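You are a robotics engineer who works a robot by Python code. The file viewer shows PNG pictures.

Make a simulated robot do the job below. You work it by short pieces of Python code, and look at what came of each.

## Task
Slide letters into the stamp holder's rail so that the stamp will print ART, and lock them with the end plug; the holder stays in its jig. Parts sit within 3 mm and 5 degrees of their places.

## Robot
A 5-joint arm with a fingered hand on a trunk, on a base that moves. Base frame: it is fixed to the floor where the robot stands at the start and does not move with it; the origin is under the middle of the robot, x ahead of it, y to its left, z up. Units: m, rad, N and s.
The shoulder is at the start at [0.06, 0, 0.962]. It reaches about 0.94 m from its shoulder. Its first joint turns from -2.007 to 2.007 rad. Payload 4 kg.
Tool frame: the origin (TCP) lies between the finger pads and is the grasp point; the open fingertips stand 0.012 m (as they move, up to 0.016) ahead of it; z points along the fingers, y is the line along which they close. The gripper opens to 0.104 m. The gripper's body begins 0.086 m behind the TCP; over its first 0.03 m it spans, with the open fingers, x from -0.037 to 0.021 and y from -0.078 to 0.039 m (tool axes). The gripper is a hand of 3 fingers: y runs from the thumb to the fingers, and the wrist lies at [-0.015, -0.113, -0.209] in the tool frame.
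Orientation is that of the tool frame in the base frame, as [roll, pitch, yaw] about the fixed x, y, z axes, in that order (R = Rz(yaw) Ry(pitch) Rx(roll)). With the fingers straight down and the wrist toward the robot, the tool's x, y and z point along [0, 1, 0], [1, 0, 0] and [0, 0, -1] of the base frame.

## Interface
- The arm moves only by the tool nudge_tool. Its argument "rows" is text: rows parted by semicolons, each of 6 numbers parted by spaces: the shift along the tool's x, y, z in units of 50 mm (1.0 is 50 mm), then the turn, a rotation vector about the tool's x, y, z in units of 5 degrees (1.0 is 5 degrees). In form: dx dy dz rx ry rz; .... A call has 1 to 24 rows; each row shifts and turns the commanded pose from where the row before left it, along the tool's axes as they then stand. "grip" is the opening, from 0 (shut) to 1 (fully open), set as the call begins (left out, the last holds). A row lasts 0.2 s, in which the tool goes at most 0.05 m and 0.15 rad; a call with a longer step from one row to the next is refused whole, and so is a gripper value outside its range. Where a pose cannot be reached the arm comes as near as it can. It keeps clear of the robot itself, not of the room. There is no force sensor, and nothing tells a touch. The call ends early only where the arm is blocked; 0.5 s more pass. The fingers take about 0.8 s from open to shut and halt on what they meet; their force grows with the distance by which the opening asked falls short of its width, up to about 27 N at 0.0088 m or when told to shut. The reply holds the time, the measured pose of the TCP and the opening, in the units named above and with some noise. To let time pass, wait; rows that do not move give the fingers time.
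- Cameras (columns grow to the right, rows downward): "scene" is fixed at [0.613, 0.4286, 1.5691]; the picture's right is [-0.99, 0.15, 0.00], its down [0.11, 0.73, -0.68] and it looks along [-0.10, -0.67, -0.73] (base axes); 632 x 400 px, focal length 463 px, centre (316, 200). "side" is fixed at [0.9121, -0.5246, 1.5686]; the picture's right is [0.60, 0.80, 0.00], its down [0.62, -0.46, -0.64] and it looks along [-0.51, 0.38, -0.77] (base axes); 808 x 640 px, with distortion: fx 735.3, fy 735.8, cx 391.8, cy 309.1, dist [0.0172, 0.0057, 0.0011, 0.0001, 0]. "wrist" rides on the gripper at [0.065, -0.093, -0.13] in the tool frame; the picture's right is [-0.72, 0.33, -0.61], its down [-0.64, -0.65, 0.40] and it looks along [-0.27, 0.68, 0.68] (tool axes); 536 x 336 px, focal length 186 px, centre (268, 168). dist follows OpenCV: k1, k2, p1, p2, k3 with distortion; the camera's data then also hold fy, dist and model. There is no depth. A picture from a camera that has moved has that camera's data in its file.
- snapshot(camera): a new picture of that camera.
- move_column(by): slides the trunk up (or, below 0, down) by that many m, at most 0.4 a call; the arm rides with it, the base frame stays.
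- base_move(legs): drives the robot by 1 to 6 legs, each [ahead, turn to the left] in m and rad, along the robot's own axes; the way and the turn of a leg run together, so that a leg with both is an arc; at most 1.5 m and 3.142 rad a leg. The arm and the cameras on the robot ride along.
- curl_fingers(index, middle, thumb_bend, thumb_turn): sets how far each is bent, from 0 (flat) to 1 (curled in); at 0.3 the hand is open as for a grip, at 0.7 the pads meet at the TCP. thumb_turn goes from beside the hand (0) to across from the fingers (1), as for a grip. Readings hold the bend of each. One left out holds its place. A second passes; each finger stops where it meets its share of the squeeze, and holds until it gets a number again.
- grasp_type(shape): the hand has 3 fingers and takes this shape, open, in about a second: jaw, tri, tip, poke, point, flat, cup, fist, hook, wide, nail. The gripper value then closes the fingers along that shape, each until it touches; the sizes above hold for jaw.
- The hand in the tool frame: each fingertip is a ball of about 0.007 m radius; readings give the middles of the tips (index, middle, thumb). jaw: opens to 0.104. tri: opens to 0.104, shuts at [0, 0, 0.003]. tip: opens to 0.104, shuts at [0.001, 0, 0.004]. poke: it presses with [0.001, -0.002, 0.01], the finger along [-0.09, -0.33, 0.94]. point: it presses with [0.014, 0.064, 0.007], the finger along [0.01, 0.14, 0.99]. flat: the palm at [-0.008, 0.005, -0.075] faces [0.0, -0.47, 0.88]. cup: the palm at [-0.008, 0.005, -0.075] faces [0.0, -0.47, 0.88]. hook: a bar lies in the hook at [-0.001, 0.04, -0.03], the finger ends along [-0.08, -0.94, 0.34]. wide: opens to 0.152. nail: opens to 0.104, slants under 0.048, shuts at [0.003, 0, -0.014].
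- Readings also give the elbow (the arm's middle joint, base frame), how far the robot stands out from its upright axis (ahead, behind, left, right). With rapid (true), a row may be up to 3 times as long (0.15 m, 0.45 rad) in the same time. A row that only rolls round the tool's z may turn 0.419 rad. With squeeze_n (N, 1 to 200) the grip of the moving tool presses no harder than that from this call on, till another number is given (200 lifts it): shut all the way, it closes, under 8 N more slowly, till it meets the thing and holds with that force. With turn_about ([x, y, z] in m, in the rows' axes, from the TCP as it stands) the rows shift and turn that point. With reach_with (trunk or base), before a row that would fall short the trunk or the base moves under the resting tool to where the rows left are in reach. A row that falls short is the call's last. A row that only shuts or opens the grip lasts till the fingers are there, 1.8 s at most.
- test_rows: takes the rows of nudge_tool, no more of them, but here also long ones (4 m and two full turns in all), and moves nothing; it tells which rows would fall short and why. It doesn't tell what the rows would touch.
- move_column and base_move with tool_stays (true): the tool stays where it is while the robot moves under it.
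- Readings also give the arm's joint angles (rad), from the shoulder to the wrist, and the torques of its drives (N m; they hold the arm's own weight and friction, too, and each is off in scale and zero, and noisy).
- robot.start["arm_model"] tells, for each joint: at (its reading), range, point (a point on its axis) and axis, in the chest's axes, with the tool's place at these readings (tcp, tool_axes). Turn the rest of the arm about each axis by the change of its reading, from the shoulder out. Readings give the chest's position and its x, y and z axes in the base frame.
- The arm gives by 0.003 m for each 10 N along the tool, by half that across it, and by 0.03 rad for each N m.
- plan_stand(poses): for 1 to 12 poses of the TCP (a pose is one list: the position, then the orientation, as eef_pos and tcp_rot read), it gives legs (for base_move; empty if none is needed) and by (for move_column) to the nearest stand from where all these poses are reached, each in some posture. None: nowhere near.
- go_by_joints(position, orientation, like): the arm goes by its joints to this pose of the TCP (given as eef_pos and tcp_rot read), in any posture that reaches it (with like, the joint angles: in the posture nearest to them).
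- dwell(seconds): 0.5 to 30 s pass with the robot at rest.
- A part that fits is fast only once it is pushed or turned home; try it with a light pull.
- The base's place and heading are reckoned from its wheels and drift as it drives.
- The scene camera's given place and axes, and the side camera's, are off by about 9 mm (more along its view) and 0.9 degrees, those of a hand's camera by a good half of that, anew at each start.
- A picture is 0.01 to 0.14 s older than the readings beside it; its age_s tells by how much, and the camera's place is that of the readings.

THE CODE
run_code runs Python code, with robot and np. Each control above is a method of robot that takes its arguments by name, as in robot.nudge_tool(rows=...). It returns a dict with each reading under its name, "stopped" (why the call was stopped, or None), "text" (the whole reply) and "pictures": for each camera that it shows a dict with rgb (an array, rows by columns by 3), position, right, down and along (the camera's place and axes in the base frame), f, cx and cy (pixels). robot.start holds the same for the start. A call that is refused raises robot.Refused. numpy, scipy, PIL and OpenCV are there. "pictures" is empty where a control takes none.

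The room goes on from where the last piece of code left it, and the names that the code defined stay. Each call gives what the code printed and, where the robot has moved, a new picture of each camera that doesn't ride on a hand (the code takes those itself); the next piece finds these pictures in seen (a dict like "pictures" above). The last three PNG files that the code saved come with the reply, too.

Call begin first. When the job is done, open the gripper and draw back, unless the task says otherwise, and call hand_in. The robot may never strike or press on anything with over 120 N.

Request:
begin()

```text
The code runs in /workdir/runs/start0.
time_s: 0.0
eef_pos: [0.2637, -0.4609, 1.0191]
tcp_rot: [3.141, -0.009, 0.378]
gripper_width: 0.1036
shape: jaw
bend: [0.3, 0.3, 0.3, 0.97]
fingertips: [[0.0052, 0.0577, 0.003], [-0.0107, 0.0597, 0.0047], [-0.0004, -0.0589, 0.0019]]
joint angles: [1.183, 0.012, 0.0, 1.869, 0.0, 0.616, 0.014]
joint torques: [0.42, -9.46, 0.09, -8.78, 0.06, -0.67, 0.02]
elbow: [0.0779, -0.0382, 1.2997]
trunk travel left (down, up): [-0.475, 0.515]
robot x, y, heading: [0.0012, -0.0016, 0.0]
stands out: [0.302, 0.286, 0.326, 0.539]
chest position: [-0.0002, 0.0, 0.962]
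chest axes: [[1.0, 0.0, 0.0], [0.0, 1.0, 0.0], [0.0, 0.0, 1.0]]
at 0 s; pictures: scene, side
```

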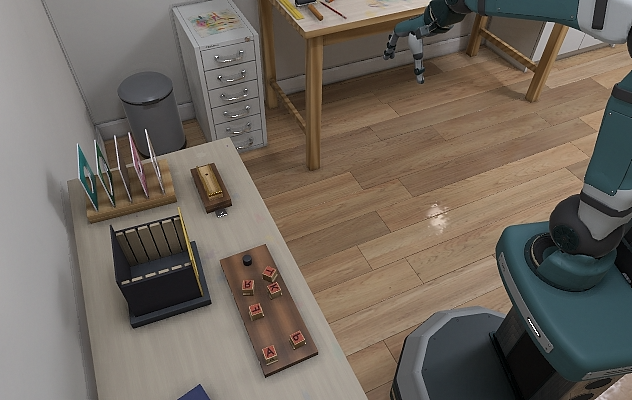

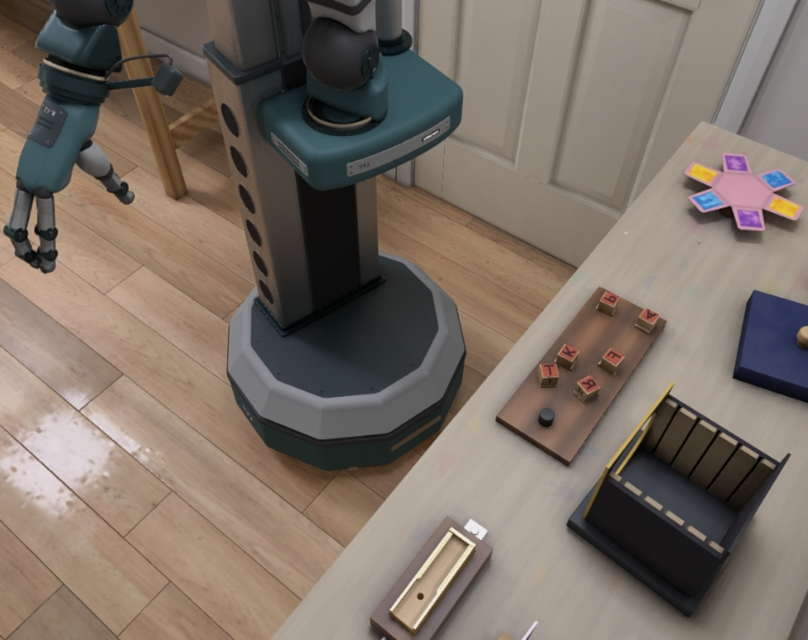

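```python
from PIL import Image
import cv2, json
s=robot.start
for k,v in s.items():
    if k not in('pictures',): print(k, v)
for c,p in s['pictures'].items():
    print(c,{k:v for k,v in p.items() if k!='rgb'})
def crop(p,box,z,name):
    im=Image.fromarray(p['rgb'] if isinstance(p,dict) else p).crop(box)
    im=im.resize((int(im.width*z),int(im.height*z)),Image.BICUBIC); im.save(name)
P=s['pictures']
crop(P['side'],(480,270,680,480),5,'a.png')
crop(P['side'],(350,490,520,640),6,'b.png')
crop(P['scene'],(170,140,340,390),4,'c.png')
```

```text
stopped None
text time_s: 0.0
eef_pos: [0.2637, -0.4609, 1.0191]
tcp_rot: [3.141, -0.009, 0.378]
gripper_width: 0.1036
shape: jaw
bend: [0.3, 0.3, 0.3, 0.97]
fingertips: [[0.0052, 0.0577, 0.003], [-0.0107, 0.0597, 0.0047], [-0.0004, -0.0589, 0.0019]]
joint angles: [1.183, 0.012, 0.0, 1.869, 0.0, 0.616, 0.014]
joint torques: [0.42, -9.46, 0.09, -8.78, 0.06, -0.67, 0.02]
elbow: [0.0779, -0.0382, 1.2997]
trunk travel left (down, up): [-0.475, 0.515]
robot x, y, heading: [0.0012, -0.0016, 0.0]
stands out: [0.302, 0.286, 0.326, 0.539]
chest position: [-0.0002, 0.0, 0.962]
chest axes: [[1.0, 0.0, 0.0], [0.0, 1.0, 0.0], [0.0, 0.0, 1.0]]
time_s 0.0
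eef_pos [0.2637, -0.4609, 1.0191]
tcp_rot [3.141, -0.009, 0.378]
gripper_width 0.1036
shape jaw
bend [0.3, 0.3, 0.3, 0.97]
fingertips [[0.0052, 0.0577, 0.003], [-0.0107, 0.0597, 0.0047], [-0.0004, -0.0589, 0.0019]]
joint angles [1.183, 0.012, 0.0, 1.869, 0.0, 0.616, 0.014]
joint torques [0.42, -9.46, 0.09, -8.78, 0.06, -0.67, 0.02]
elbow [0.0779, -0.0382, 1.2997]
trunk travel left (down, up) [-0.475, 0.515]
robot x, y, heading [0.0012, -0.0016, 0.0]
stands out [0.302, 0.286, 0.326, 0.539]
chest position [-0.0002, 0.0, 0.962]
chest axes [[1.0, 0.0, 0.0], [0.0, 1.0, 0.0], [0.0, 0.0, 1.0]]
arm_model {'at': [1.18333, 0.01152, 0.0, 1.86872, 0.0, 0.61575, 0.01361], 'range': [[-1.95477, 1.95477], [-0.31416, 2.70526], [0.0, 0.0], [0.03491, 2.56563], [0.0, 0.0], [-2.00713, 2.00713], [-3.00197, 3.00197]], 'point': [[0.06, 0.0, -0.0999], [0.06, 0.0, 0.0001], [0.0605, -0.0011, 0.1019], [0.0756, -0.0382, 0.339], [0.1208, -0.1488, 0.34], [0.2076, -0.3615, 0.2666], [0.2235, -0.4005, 0.2107]], 'axis': [[0.0, 0.0, -1.0], [0.9258, 0.3779, 0.0], [0.0, 0.0, 0.0], [0.9258, 0.3779, 0.0], [0.0, 0.0, 0.0], [0.9258, 0.3779, 0.0], [0.2274, -0.5571, -0.7987]], 'slides': [False, False, False, False, False, False, False], 'tcp': [0.2649, -0.4608, 0.0575], 'tool_axes': [[0.9299, 0.3678, 0.0082], [0.3678, -0.9299, -0.0001], [0.0076, 0.0031, -1.0]]}
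scene {'position': array([0.613 , 0.4286, 1.5691]), 'right': array([-0.9891,  0.1472,  0.    ]), 'down': array([ 0.108 ,  0.7261, -0.6791]), 'along': array([-0.0999, -0.6717, -0.7341]), 'f': 462.7, 'cx': 316.0, 'cy': 200.0, 'age_s': 0.073}
wrist {'position': array([ 0.2894, -0.3508,  1.1499]), 'right': array([-0.5527, -0.5698,  0.6083]), 'down': array([-0.8333,  0.3723, -0.4086]), 'along': array([ 0.0064, -0.7327, -0.6805]), 'f': 186.4, 'cx': 268.0, 'cy': 168.0, 'age_s': 0.023}
side {'position': array([ 0.9121, -0.5246,  1.5686]), 'right': array([0.5964, 0.8027, 0.    ]), 'down': array([ 0.6187, -0.4597, -0.637 ]), 'along': array([-0.5113,  0.38  , -0.7708]), 'f': 735.3, 'cx': 391.8, 'cy': 309.1, 'fy': 735.8, 'dist': array([0.0172, 0.0057, 0.0011, 0.0001, 0.    ]), 'model': 'radial', 'age_s': 0.091}
at 0 s; pictures: a.png, b.png, c.png
```

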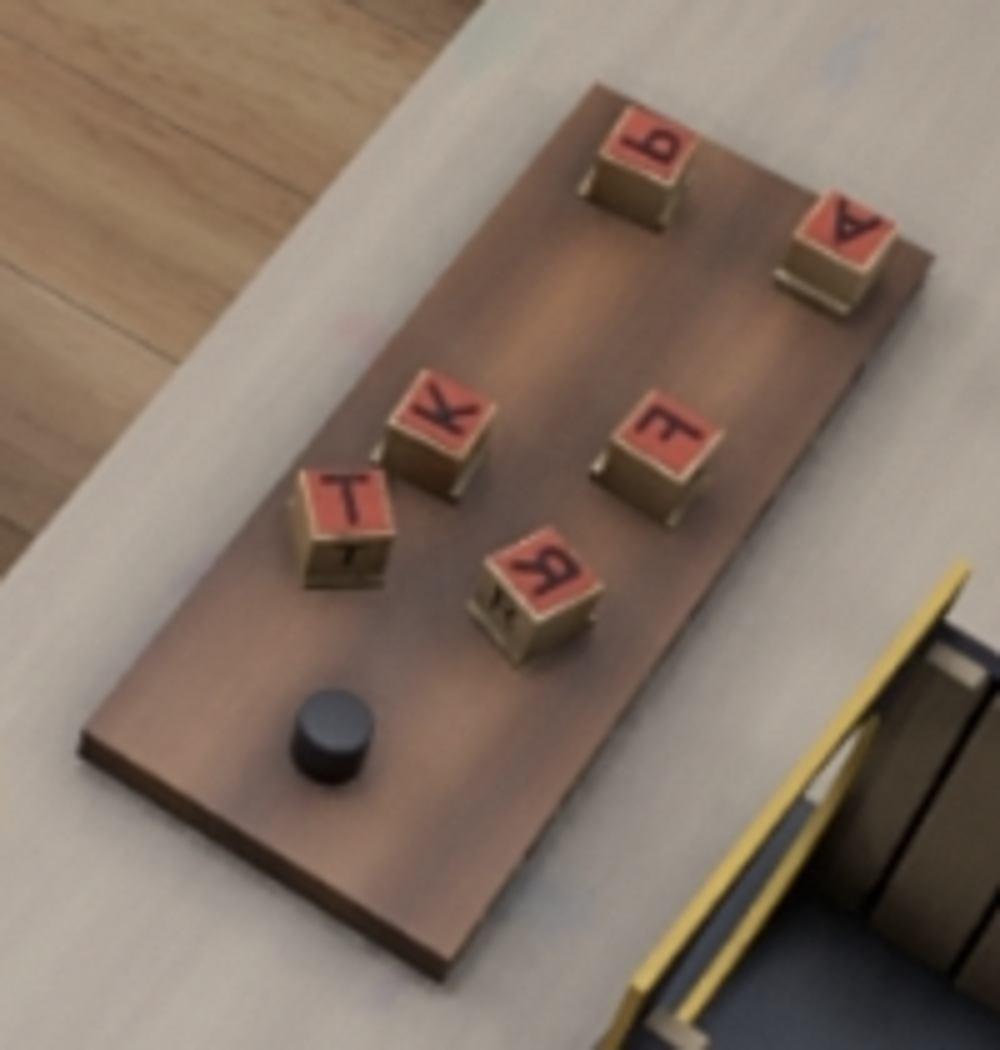

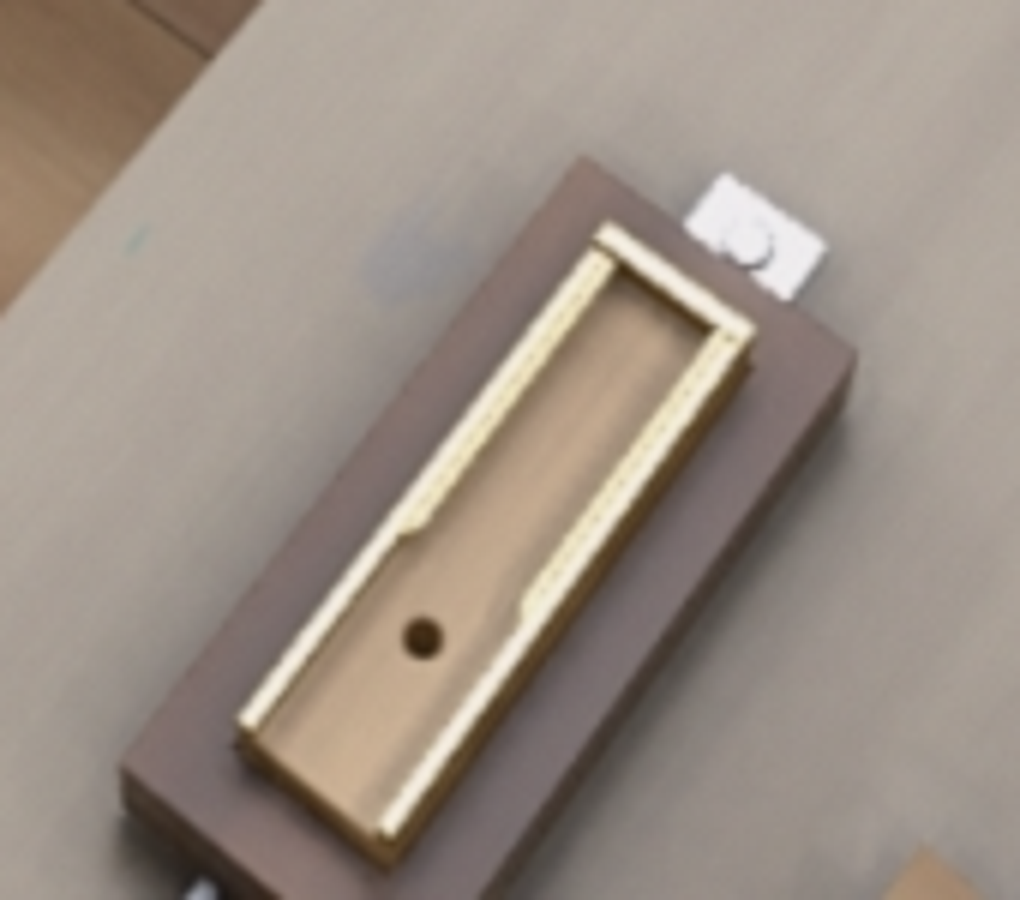

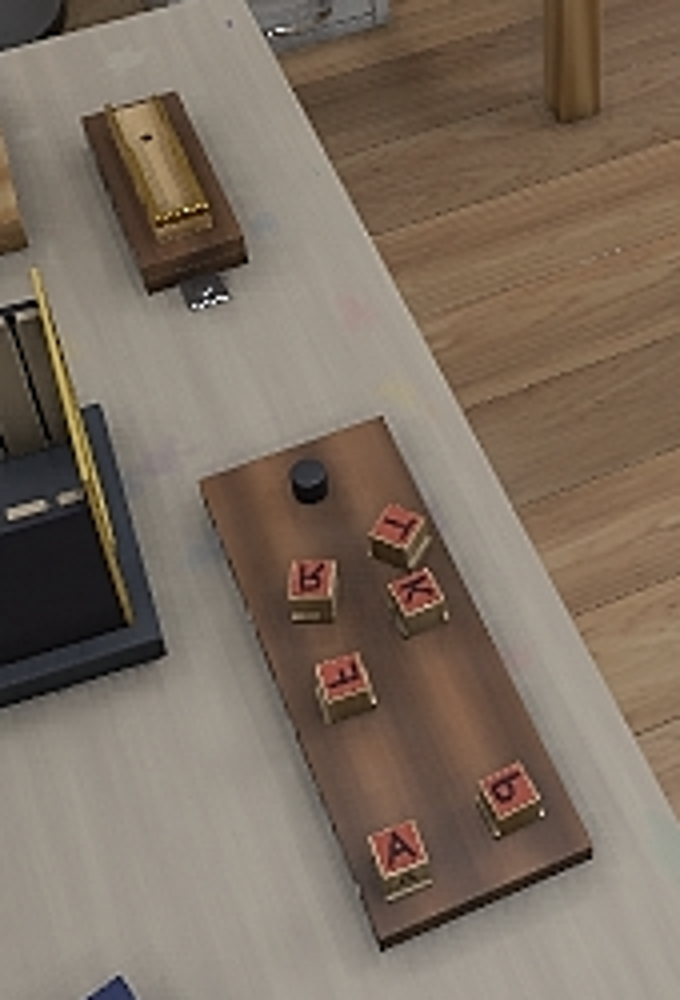

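```python
import time
from scipy.spatial.transform import Rotation as Rot
np.set_printoptions(precision=4,suppress=True,linewidth=150)
def camR(p):
    R=np.array([p['right'],p['down'],p['along']],float)
    u,_,vt=np.linalg.svd(R); return u@vt
def Kd(p):
    K=np.array([[p['f'],0,p['cx']],[0,p.get('fy',p['f']),p['cy']],[0,0,1.]])
    return K,np.array(p.get('dist',np.zeros(5)),float)
def ray(p,uv):
    K,d=Kd(p); n=cv2.undistortPoints(np.array(uv,float).reshape(1,1,2),K,d).ravel()
    v=camR(p).T@np.array([n[0],n[1],1.]); return np.array(p['position'],float),v/np.linalg.norm(v)
def proj(p,X):
    X=np.atleast_2d(np.array(X,float)); K,d=Kd(p)
    Xc=(X-np.array(p['position']))@camR(p).T
    x=Xc[:,0]/Xc[:,2];y=Xc[:,1]/Xc[:,2];r2=x*x+y*y
    k=1+d[0]*r2+d[1]*r2*r2+d[4]*r2**3
    xd=x*k+2*d[2]*x*y+d[3]*(r2+2*x*x); yd=y*k+d[2]*(r2+2*y*y)+2*d[3]*x*y
    return np.c_[K[0,0]*xd+K[0,2],K[1,1]*yd+K[1,2]]
def tri(obs):
    A=np.zeros((3,3));b=np.zeros(3)
    rs=[ray(p,uv) for p,uv in obs]
    for o,v in rs:
        M=np.eye(3)-np.outer(v,v);A+=M;b+=M@o
    X=np.linalg.solve(A,b)
    return X,[round(float(np.linalg.norm(np.cross(X-o,v))),4) for o,v in rs]
def onz(p,uv,z):
    o,v=ray(p,uv); return o+v*(z-o[2])/v[2]
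a=lambda x,y:(480+x/5,270+y/5)
b=lambda x,y:(350+x/6,490+y/6)
c=lambda x,y:(170+x/4,140+y/4)
pts={'A':(a(845,226),c(398,848)),'P':(a(648,145),c(510,787)),'F':(a(667,435),c(343,676)),'K':(a(443,408),c(417,590)),'R':(a(545,572),c(312,578)),'T':(a(346,502),c(399,526)),'plug':(a(334,718),c(310,473)),
'b1':(a(84,731),c(383,417)),'b2':(a(447,962),c(200,482)),'b3':(a(934,258),c(381,938)),'b4':(a(597,83),c(592,848)),
'hole':(b(423,637),c(147,138)),'j1':(b(582,155),c(245,235)),'j2':(b(857,350),c(146,266)),'j3':(b(120,768),c(177,91)),'tab':(b(750,240),c(206,292))}
for k,(u,v) in pts.items():
    print(k,*tri([(P['side'],u),(P['scene'],v)]))
Image.fromarray(P['wrist']['rgb']).resize((1072,672)).save('a.png')
```

```text
A [0.6367 0.0885 0.8445] [0.0029, 0.0029]
P [0.5884 0.0686 0.8443] [0.0027, 0.0027]
F [0.6543 0.005  0.8425] [0.0031, 0.0031]
K [ 0.6176 -0.0336  0.8437] [0.0039, 0.0039]
R [ 0.6649 -0.0477  0.8423] [0.0035, 0.0035]
T [ 0.6229 -0.0709  0.8417] [0.004, 0.004]
plug [ 0.6627 -0.112   0.8357] [0.0044, 0.0044]
b1 [ 0.6254 -0.153   0.8202] [0.0047, 0.0047]
b2 [ 0.7178 -0.1267  0.8188] [0.0043, 0.0043]
b3 [0.6484 0.1162 0.8235] [0.0018, 0.0018]
b4 [0.5565 0.0906 0.824 ] [0.0032, 0.0032]
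hole [ 0.7409 -0.3563  0.8394] [0.0064, 0.0064]
j1 [ 0.6896 -0.2811  0.8301] [0.0056, 0.0056]
j2 [ 0.7435 -0.2656  0.8298] [0.0047, 0.0047]
j3 [ 0.7257 -0.4057  0.8288] [0.0066, 0.0066]
tab [ 0.7136 -0.2605  0.8102] [0.0058, 0.0058]
at 0 s; pictures: a.png
```

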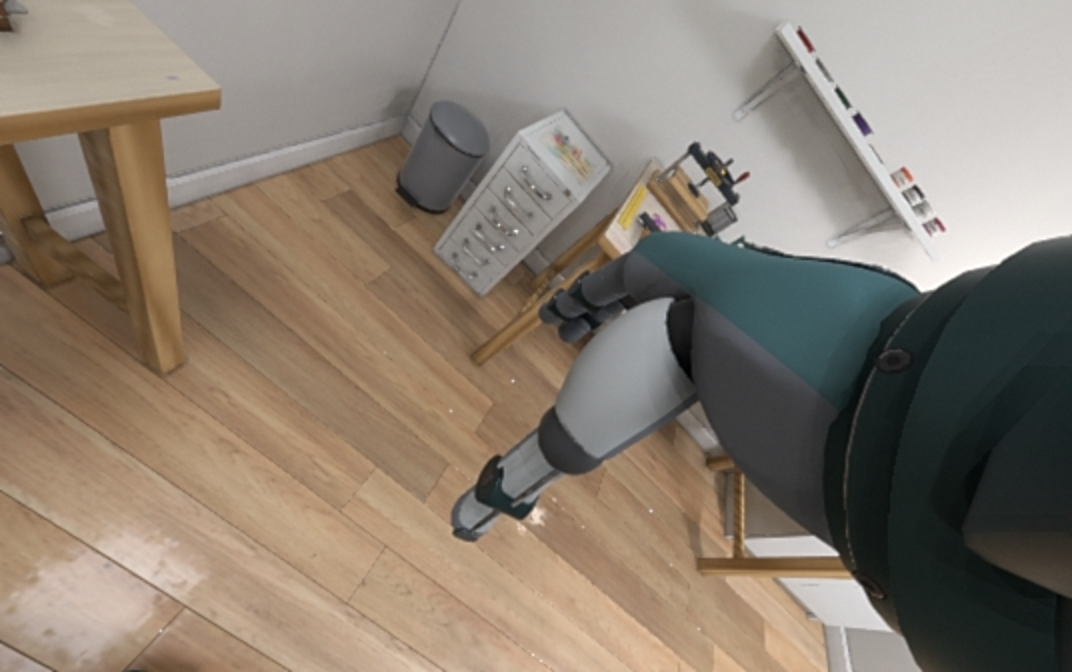

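```python
from scipy.optimize import least_squares
AM=s['arm_model']; JI=[0,1,3,5,6]
q0=np.array(AM['at'])[JI]; JP=np.array(AM['point'])[JI]; JA=np.array(AM['axis'])[JI]; JA/=np.linalg.norm(JA,axis=1)[:,None]
JR=np.array(AM['range'])[JI]
def orth(R):
    u,_,vt=np.linalg.svd(R); return u@vt
R0=orth(np.array(AM['tool_axes']).T); p0=np.array(AM['tcp'])
def rpy2R(r): return Rot.from_euler('xyz',r).as_matrix()
def R2rpy(R): return Rot.from_matrix(R).as_euler('xyz')
def fkc(q):
    R=R0.copy();p=p0.copy()
    for i in range(4,-1,-1):
        Q=Rot.from_rotvec(JA[i]*(q[i]-q0[i])).as_matrix()
        p=JP[i]+Q@(p-JP[i]);R=Q@R
    return p,R
print('roll axis in tool',R0.T@JA[4], 'point',R0.T@(JP[4]-p0), 'wrist',R0.T@(JP[3]-p0))
print(R0, rpy2R(s['tcp_rot']))
print(fkc(np.array([0,q0[1],q0[2],q0[3],0])))
print(fkc(np.zeros(5)))
print([m for m in dir(robot) if not m.startswith('_')])
r=robot.test_rows(rows="0 0 0 0 0 1"); print(r['text'])
r=robot.test_rows(rows="1 0 0 0 0 0"); print(r['text'])
r=robot.test_rows(rows="0 1 0 0 0 0"); print(r['text'])
for i in range(5):
    r=robot.snapshot(camera='wrist'); print({k:v for k,v in r.items() if k in('eef_pos','tcp_rot','joint angles','time_s','robot x, y, heading')})
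print(r['text'])
```

```text
roll axis in tool [0.     0.6018 0.7987] point [-0.0151 -0.0713 -0.1533] wrist [-0.015  -0.1134 -0.2092]
[[ 0.9299  0.3678  0.0076]
 [ 0.3678 -0.9299  0.0031]
 [ 0.0082 -0.0001 -1.    ]] [[ 0.9294  0.3691  0.0086]
 [ 0.369  -0.9294  0.0028]
 [ 0.009   0.0006 -1.    ]]
(array([0.5639, 0.0151, 0.0574]), array([[-0.,  1., -0.],
       [ 1.,  0.,  0.],
       [ 0., -0., -1.]]))
(array([0.0953, 0.0151, 0.9295]), array([[-0.0001, -0.7987,  0.6017],
       [ 1.    , -0.0001,  0.0001],
       [ 0.    ,  0.6017,  0.7987]]))
['Refused', 'start']
would fall short: row 1 (row 1: the arm can't take that pose from this posture; short by 0.002 m and 0.052 rad; no clear posture reaches the last pose from here; it does with the tool turned by [0.506, 0.157, 0.0] rad about the base axes; with reach_with the robot looks for a place from which the rows are in reach)
fingertips at the last pose, as now bent (base frame): [[0.287, -0.515, 1.016], [0.271, -0.52, 1.015], [0.248, -0.404, 1.017]]
would fall short: row 1 (row 1: the arm can't take that pose from this posture; short by 0.032 m and 0.017 rad; no clear posture reaches the last pose from here; it does with the tool turned by [0.489, 0.192, 0.0] rad about the base axes; with reach_with the robot looks for a place from which the rows are in reach)
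fingertips at the last pose, as now bent (base frame): [[0.338, -0.494, 1.017], [0.323, -0.501, 1.016], [0.29, -0.388, 1.018]]
every row is in reach
fingertips at the last pose, as now bent (base frame): [[0.31, -0.559, 1.016], [0.295, -0.566, 1.015], [0.262, -0.452, 1.017]]
{}
{}
{}
{}
{}
taken
at 0 s; pictures: scene, side
```

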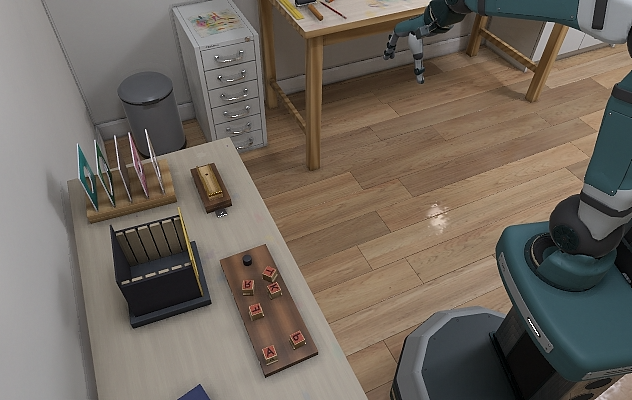

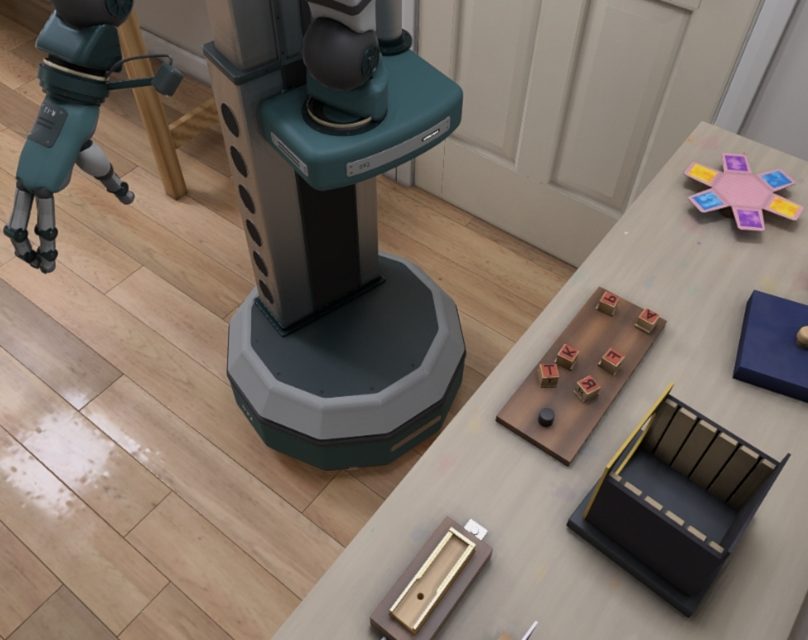

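```python
AX=np.array([0,0.6018,0.7987]);AX/=np.linalg.norm(AX); WR=np.array([-0.0151,-0.1134,-0.2092])
Rref=np.array([[0,1,0],[1,0,0],[0,0,-1.]])
Rz=lambda a:Rot.from_rotvec([0,0,a]).as_matrix()
Ry=lambda a:Rot.from_rotvec([0,a,0]).as_matrix()
D=np.pi/180
ST={'r':s}
def shoulder(r=None):
    r=r or ST['r']
    return np.array(r['chest position'])+0.06*np.array(r['chest axes'][0])
def pose(X,phi=0,lean=0,sh=None):
    # lean>0: fingers point outward (away from robot)
    sh=shoulder() if sh is None else sh
    Rl=Ry(-lean)@Rref@Rot.from_rotvec(AX*phi).as_matrix()
    w=Rl@WR; d=np.array(X[:2])-sh[:2]
    psi=np.arctan2(d[1],d[0])-np.arcsin(-w[1]/np.linalg.norm(d))
    return Rz(psi)@Rl
print(pose(s['eef_pos']),rpy2R(s['tcp_rot']))
for k,(u,v) in {'crate1':((672,385),(178,207)),'crate2':((606,468),(178,207)),'crate_y2':((672,385),(202,294)),'cr3':((788,455),(121,284)),'cr4':((724,553),(110,226))}.items():
    print(k,*tri([(P['side'],u),(P['scene'],v)]))
for uv in [(229,137),(68,180),(367,399),(97,399),(78,145),(146,129),(89,222),(176,197)]: print(uv,onz(P['scene'],uv,0.81))
for uv in [(701,122),(272,639),(808,162)]: print(uv,onz(P['side'],uv,0.81))
```

```text
[[ 0.9262  0.377   0.    ]
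 [ 0.377  -0.9262  0.    ]
 [ 0.      0.     -1.    ]] [[ 0.9294  0.3691  0.0086]
 [ 0.369  -0.9294  0.0028]
 [ 0.009   0.0006 -1.    ]]
crate1 [ 0.7625 -0.0995  1.0105] [0.002, 0.002]
crate2 [ 0.7748 -0.1677  0.9408] [0.0046, 0.0046]
crate_y2 [ 0.7374 -0.0077  0.8924] [0.0044, 0.0044]
cr3 [ 0.8621 -0.0164  0.9352] [0.0002, 0.0002]
cr4 [ 0.8913 -0.1428  0.9366] [0.0055, 0.0055]
(229, 137) [ 0.6974 -0.5158  0.81  ]
(68, 180) [ 1.0714 -0.4137  0.81  ]
(367, 399) [0.4928 0.1747 0.81  ]
(97, 399) [0.9198 0.1112 0.81  ]
(78, 145) [ 1.0731 -0.54    0.81  ]
(146, 129) [ 0.9106 -0.5803  0.81  ]
(89, 222) [ 0.9998 -0.274   0.81  ]
(176, 197) [ 0.8197 -0.3214  0.81  ]
(701, 122) [0.3912 0.5121 0.81  ]
(272, 639) [ 0.6732 -0.4923  0.81  ]
(808, 162) [0.5598 0.5624 0.81  ]
at 0 s; pictures: none, as the robot has not moved
```

```python
CM={'X':np.array(s['eef_pos']),'R':rpy2R(s['tcp_rot']),'phi':0.,'lean':0.}
def meas(r=None):
    r=r or ST['r']; return np.array(r['eef_pos']),rpy2R(r['tcp_rot'])
def rowsfor(poses,X0,R0_):
    rows=[]
    for X,R in poses:
        d=R0_.T@(X-X0)/0.05; w=Rot.from_matrix(R0_.T@R).as_rotvec()/(5*D)
        rows.append(' '.join('%.5f'%v for v in np.r_[d,w])); X0,R0_=X,R
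    return rows
def show(r=None):
    r=r or ST['r']; X,R=meas(r)
    print('t',r['time_s'],'pos',X,'err mm',np.round((X-CM['X'])*1e3,1),'rot err deg',np.round(Rot.from_matrix(R@CM['R'].T).as_rotvec()/D,2),'w',r['gripper_width'],'stop',r['stopped'])
def goto(X,phi=None,lean=None,step=0.035,astep=0.12,quiet=False,**kw):
    X=np.array(X,float); phi=CM['phi'] if phi is None else phi; lean=CM['lean'] if lean is None else lean
    R1=pose(X,phi,lean)
    ang=max(np.linalg.norm(Rot.from_matrix(CM['R'].T@R1).as_rotvec()),abs(phi-CM['phi']))
    n=int(max(1,np.ceil(np.linalg.norm(X-CM['X'])/step),np.ceil(ang/astep)))
    ps=[]
    for i in range(1,n+1):
        t=i/n; Xi=CM['X']+(X-CM['X'])*t; ph=CM['phi']+(phi-CM['phi'])*t; le=CM['lean']+(lean-CM['lean'])*t
        ps.append((Xi,pose(Xi,ph,le),ph,le))
    for k in range(0,n,24):
        ch=ps[k:k+24]
        r=robot.nudge_tool(rows='; '.join(rowsfor([(a_[0],a_[1]) for a_ in ch],CM['X'],CM['R'])),**kw)
        ST['r']=r; CM.update(X=ch[-1][0],R=ch[-1][1],phi=ch[-1][2],lean=ch[-1][3])
        if r['stopped']:
            print(r['text']); break
    if not quiet: show()
    return r
r=goto([0.45,-0.25,1.03]); 
r=goto([0.60,-0.03,1.02]); print(r['text']); print(r['pictures'].keys())
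w=robot.snapshot(camera='wrist')['pictures']['wrist']
Image.fromarray(w['rgb']).resize((1072,672),Image.BICUBIC).save('a.png')
```

```text
t 2.5 pos [ 0.451  -0.2523  1.0294] err mm [ 1.  -2.3 -0.6] rot err deg [-0.13  0.12  0.03] w 0.1036 stop None
t 4.6 pos [ 0.6018 -0.0309  1.0218] err mm [ 1.8 -0.9  1.8] rot err deg [ 0.13  0.2  -0.07] w 0.1036 stop None
time_s: 4.6
eef_pos: [0.6018, -0.0309, 1.0218]
tcp_rot: [-3.138, -0.002, 1.486]
gripper_width: 0.1036
shape: jaw
bend: [0.3, 0.3, 0.3, 0.97]
fingertips: [[0.0052, 0.0577, 0.003], [-0.0107, 0.0597, 0.0047], [-0.0004, -0.0589, 0.0019]]
joint angles: [0.084, 0.12, 0.0, 1.731, 0.0, 0.646, 0.003]
joint torques: [-0.02, -11.69, 0.07, -8.61, 0.04, -0.73, 0.07]
elbow: [0.1341, -0.0062, 1.2959]
joints allow a turn about the tool's z of: [0.0, 0.0]
trunk travel left (down, up): [-0.475, 0.515]
robot x, y, heading: [0.0012, -0.0016, 0.0]
stands out: [0.677, 0.286, 0.326, 0.326]
chest position: [-0.0001, 0.0001, 0.962]
chest axes: [[1.0, 0.0, -0.0001], [0.0, 1.0, -0.0001], [0.0001, 0.0001, 1.0]]
dict_keys([])
at 5 s; pictures: scene, side, a.png
```

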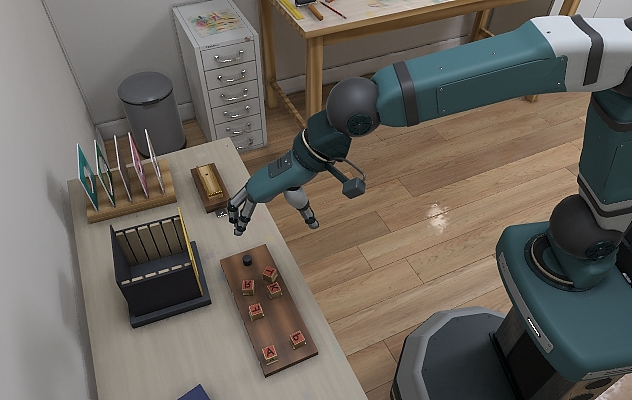

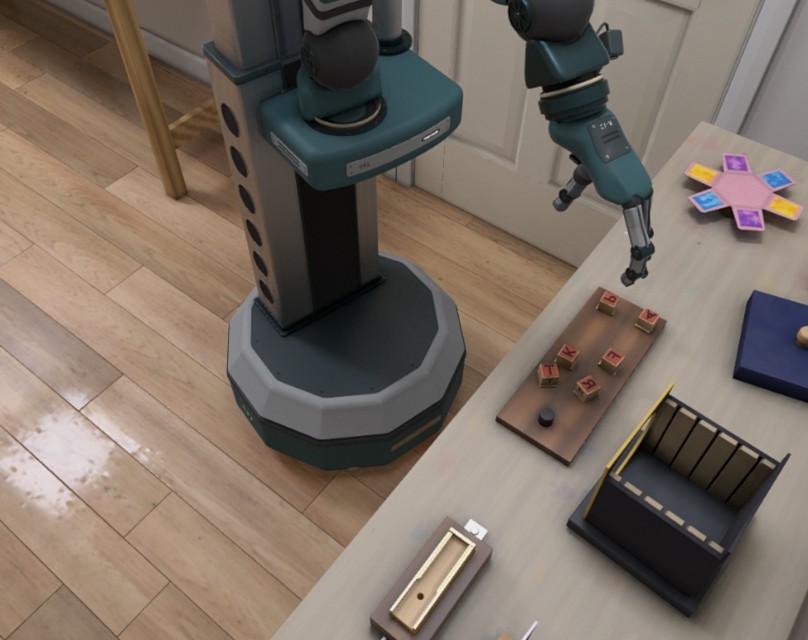

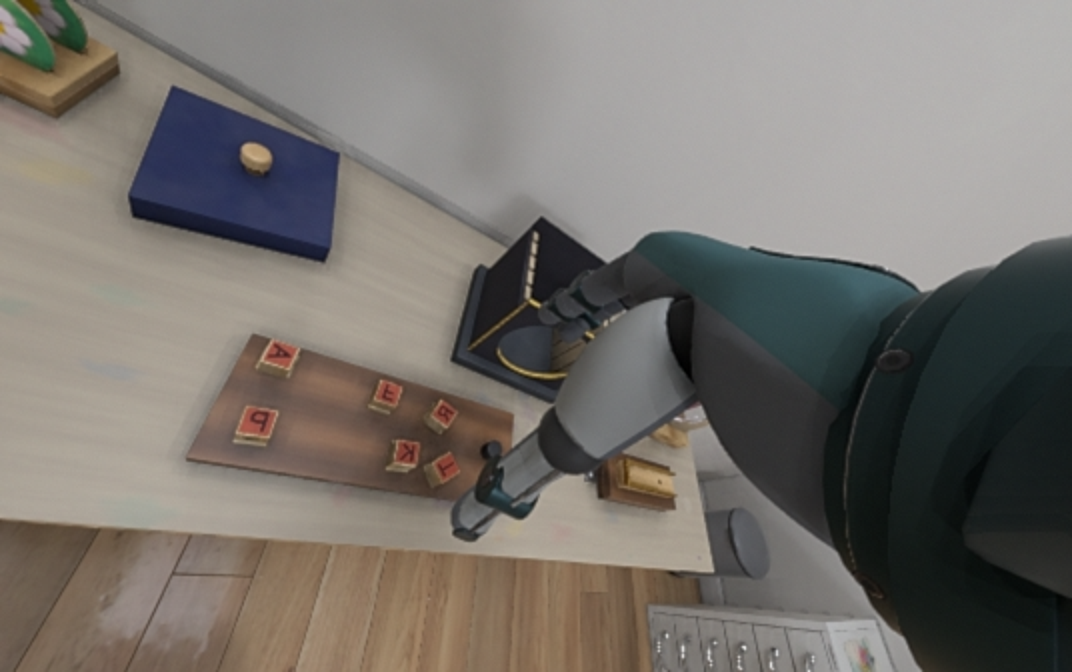

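```python
def fk_world(r):
    q=np.array(r['joint angles'])[JI]; p,R=fkc(q); C=np.array(r['chest axes']).T
    return np.array(r['chest position'])+C@p, C@R
for i in range(6):
    r=robot.dwell(seconds=0.5); w=robot.snapshot(camera='wrist')['pictures']['wrist']
    print(r['eef_pos'],r['tcp_rot'],r['joint angles'],fk_world(r)[0],w['position'],w['along'])
SH=[]
def snap(cam='wrist',n=4,tag=''):
    ps=[robot.snapshot(camera=cam)['pictures'][cam] for i in range(n)]
    p=dict(ps[-1]); p['img']=np.mean([q['rgb'].astype(np.float32) for q in ps],0); p['rgb']=np.clip(p['img']+.5,0,255).astype(np.uint8)
    for k in('position','right','down','along'): p[k]=np.mean([q[k] for q in ps],0)
    p['cam']=cam;p['tag']=tag;p['r']=ST['r'];p['cm']=dict(CM); p['id']=len(SH); SH.append(p); return p
ps=[robot.snapshot(camera='wrist')['pictures']['wrist'] for i in range(3)]
print([p['position'] for p in ps],np.abs(ps[0]['rgb'].astype(int)-ps[1]['rgb']).mean())
```

```text
[0.6021, -0.0299, 1.0229] [-3.138, -0.002, 1.486] [0.082, 0.12, 0.0, 1.731, 0.0, 0.648, 0.003] [ 0.6009 -0.0291  1.0228] [0.5136 0.0421 1.1517] [ 0.6552 -0.3238 -0.6825]
[0.6021, -0.0299, 1.0229] [-3.138, -0.002, 1.486] [0.082, 0.12, 0.0, 1.731, 0.0, 0.648, 0.003] [ 0.6009 -0.0291  1.0228] [0.5136 0.042  1.1517] [ 0.6551 -0.3239 -0.6826]
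[0.6021, -0.03, 1.0229] [-3.138, -0.002, 1.486] [0.082, 0.12, 0.0, 1.731, 0.0, 0.648, 0.003] [ 0.6009 -0.0291  1.0228] [0.5136 0.042  1.1517] [ 0.6551 -0.3239 -0.6826]
[0.6021, -0.03, 1.0229] [-3.138, -0.002, 1.486] [0.082, 0.12, 0.0, 1.731, 0.0, 0.648, 0.003] [ 0.6009 -0.0291  1.0228] [0.5136 0.042  1.1517] [ 0.6551 -0.3239 -0.6826]
[0.6021, -0.03, 1.0229] [-3.138, -0.002, 1.486] [0.082, 0.12, 0.0, 1.731, 0.0, 0.648, 0.003] [ 0.6009 -0.0291  1.0228] [0.5136 0.042  1.1517] [ 0.6551 -0.3239 -0.6826]
[0.6021, -0.03, 1.0229] [-3.138, -0.002, 1.486] [0.082, 0.12, 0.0, 1.731, 0.0, 0.648, 0.003] [ 0.6009 -0.0291  1.0228] [0.5136 0.042  1.1517] [ 0.6551 -0.3239 -0.6826]
[array([0.5136, 0.042 , 1.1517]), array([0.5136, 0.042 , 1.1517]), array([0.5136, 0.042 , 1.1517])] 6.065294805733239
at 8 s; pictures: scene, side
```

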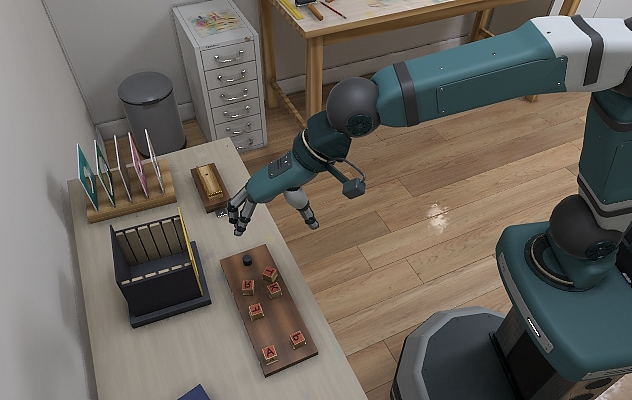

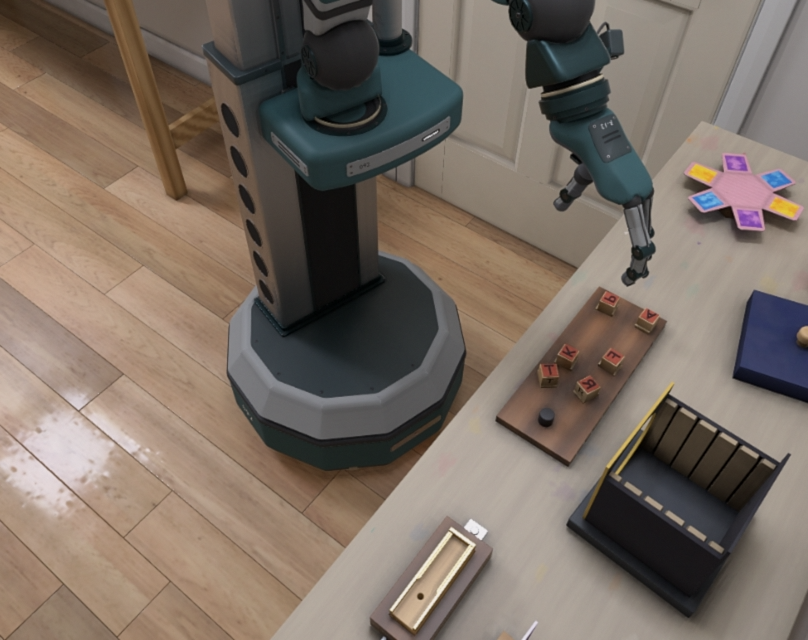

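```python
def settle(t=0.6):
    ST['r']=robot.dwell(seconds=t); return ST['r']
def look(X,tag='',n=6,**kw):
    goto(X,quiet=True,**kw); settle(); show(); return snap(n=n,tag=tag)
side0=snap('side',8,'init'); scene0=snap('scene',8,'init'); w0=snap(tag='high')
v1=look([0.62,0.06,0.89],'A')
v2=look([0.63,-0.06,0.89],'R')
v3=look([0.63,-0.13,0.885],'T')
crop(v1,(100,60,380,300),4,'a.png');crop(v2,(100,60,380,300),4,'b.png');crop(v3,(100,60,380,300),4,'c.png')
```

```text
t 9.8 pos [0.6218 0.0594 0.8918] err mm [ 1.8 -0.6  1.8] rot err deg [-0.02  0.21 -0.03] w 0.1036 stop None
t 11.8 pos [ 0.631  -0.0608  0.8913] err mm [ 1.  -0.8  1.3] rot err deg [ 0.03  0.2  -0.03] w 0.1036 stop None
t 13.4 pos [ 0.6302 -0.1284  0.8871] err mm [0.2 1.6 2.1] rot err deg [-0.05  0.05  0.08] w 0.1036 stop None
at 13 s; pictures: scene, side, a.png, b.png, c.png
```

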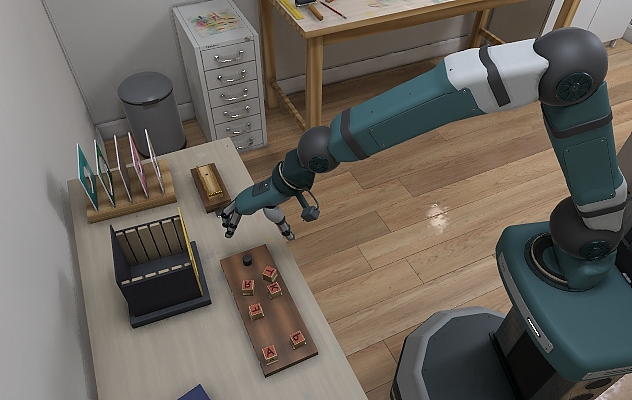

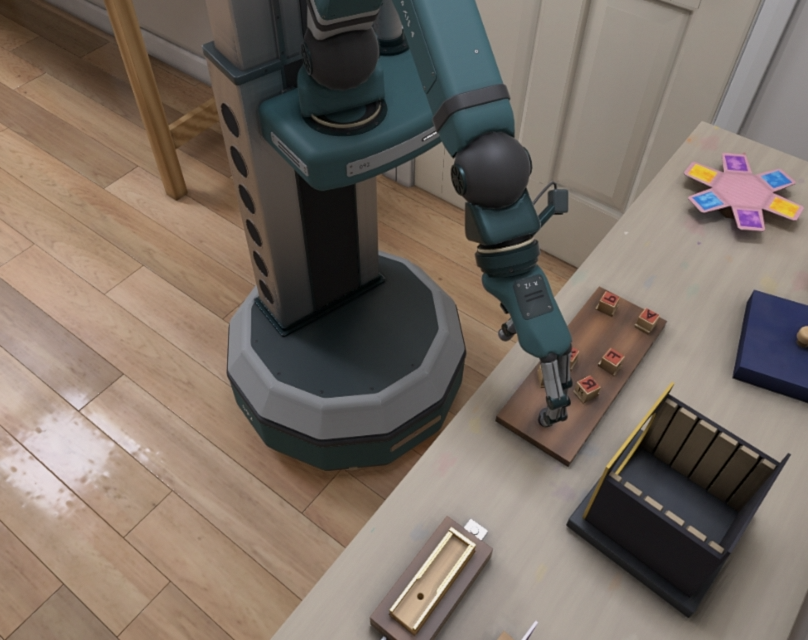

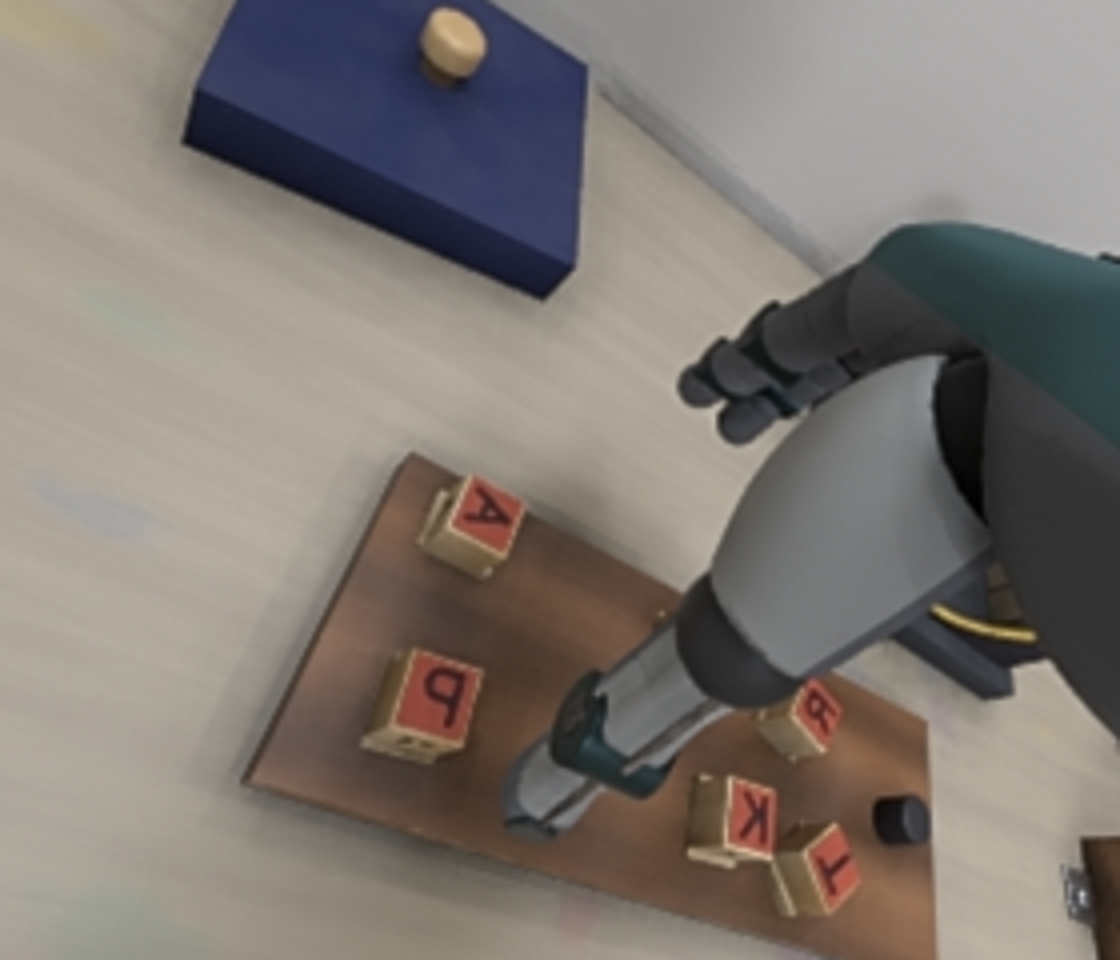

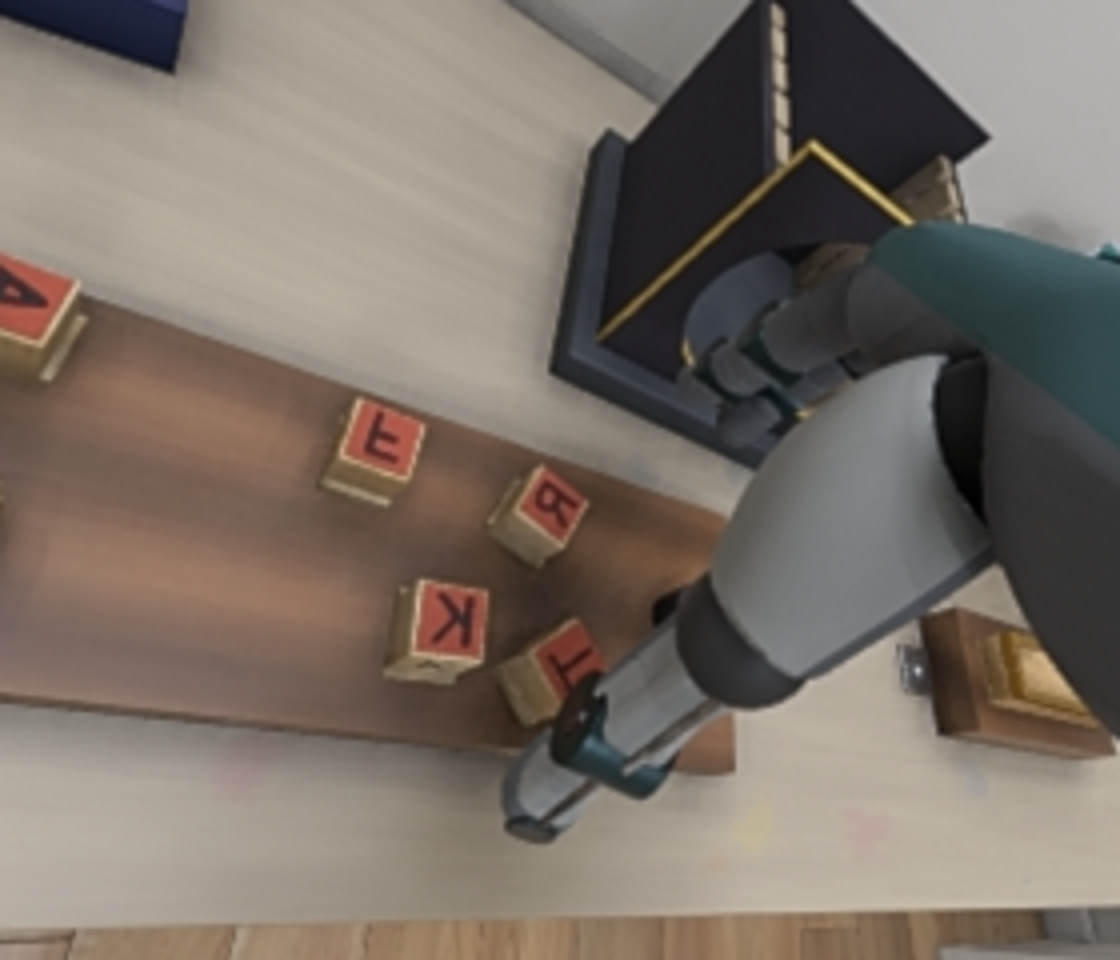

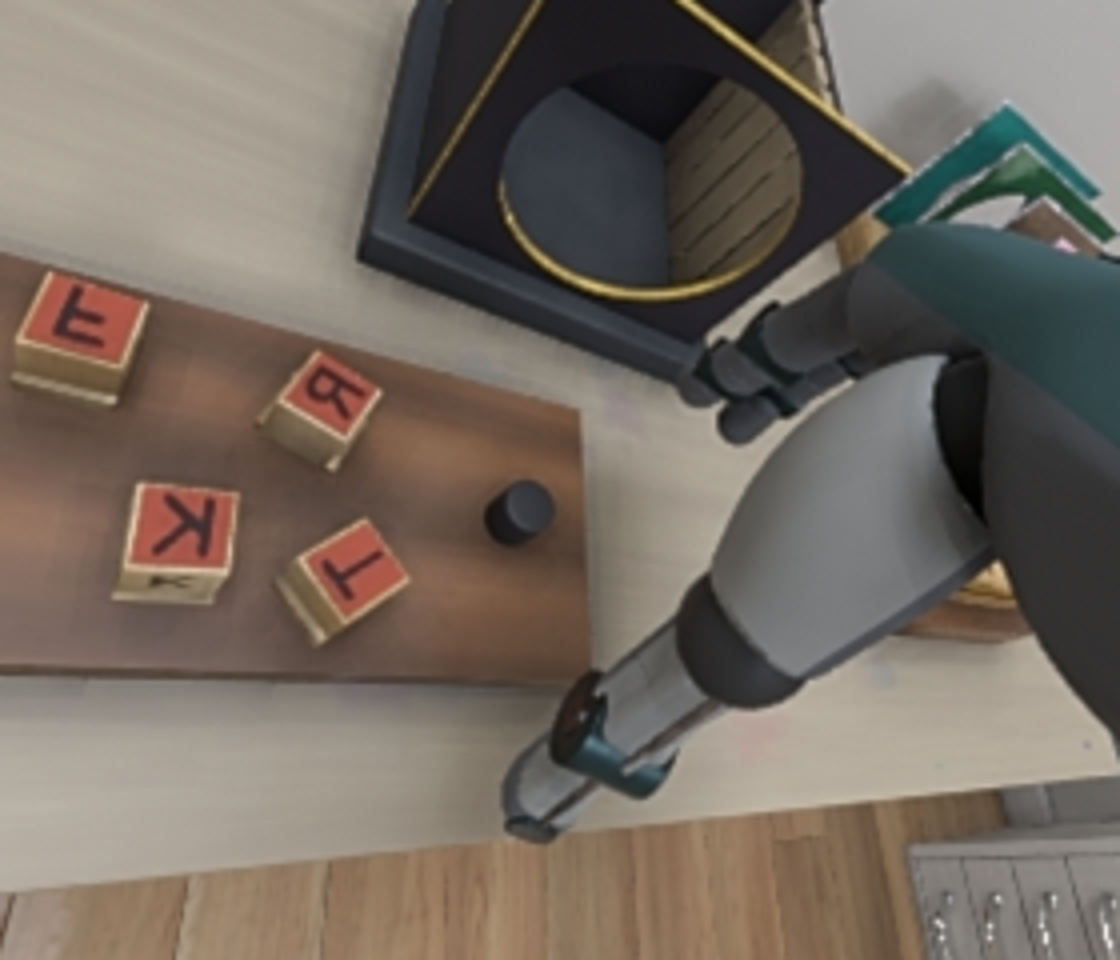

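```python
goto([0.63,-0.15,0.93],quiet=True)
v4=look([0.70,-0.30,0.90],'H1')
v5=look([0.72,-0.39,0.885],'H2')
v6=look([0.72,-0.47,0.875],'H3')
crop(v4,(160,130,340,270),6,'a.png');crop(v5,(110,110,290,250),6,'b.png');crop(v6,(40,90,240,240),5.5,'c.png')
```

```text
t 16.2 pos [ 0.7013 -0.3027  0.8993] err mm [ 1.3 -2.7 -0.7] rot err deg [-0.12  0.02 -0.02] w 0.1036 stop None
t 17.8 pos [ 0.7224 -0.3901  0.8842] err mm [ 2.4 -0.1 -0.8] rot err deg [ 0.25  0.29 -0.03] w 0.1036 stop None
t 19.5 pos [ 0.72   -0.4511  0.8762] err mm [ 0.  18.9  1.2] rot err deg [0.05 0.07 0.84] w 0.1036 stop None
at 19 s; pictures: scene, side, a.png, b.png, c.png
```

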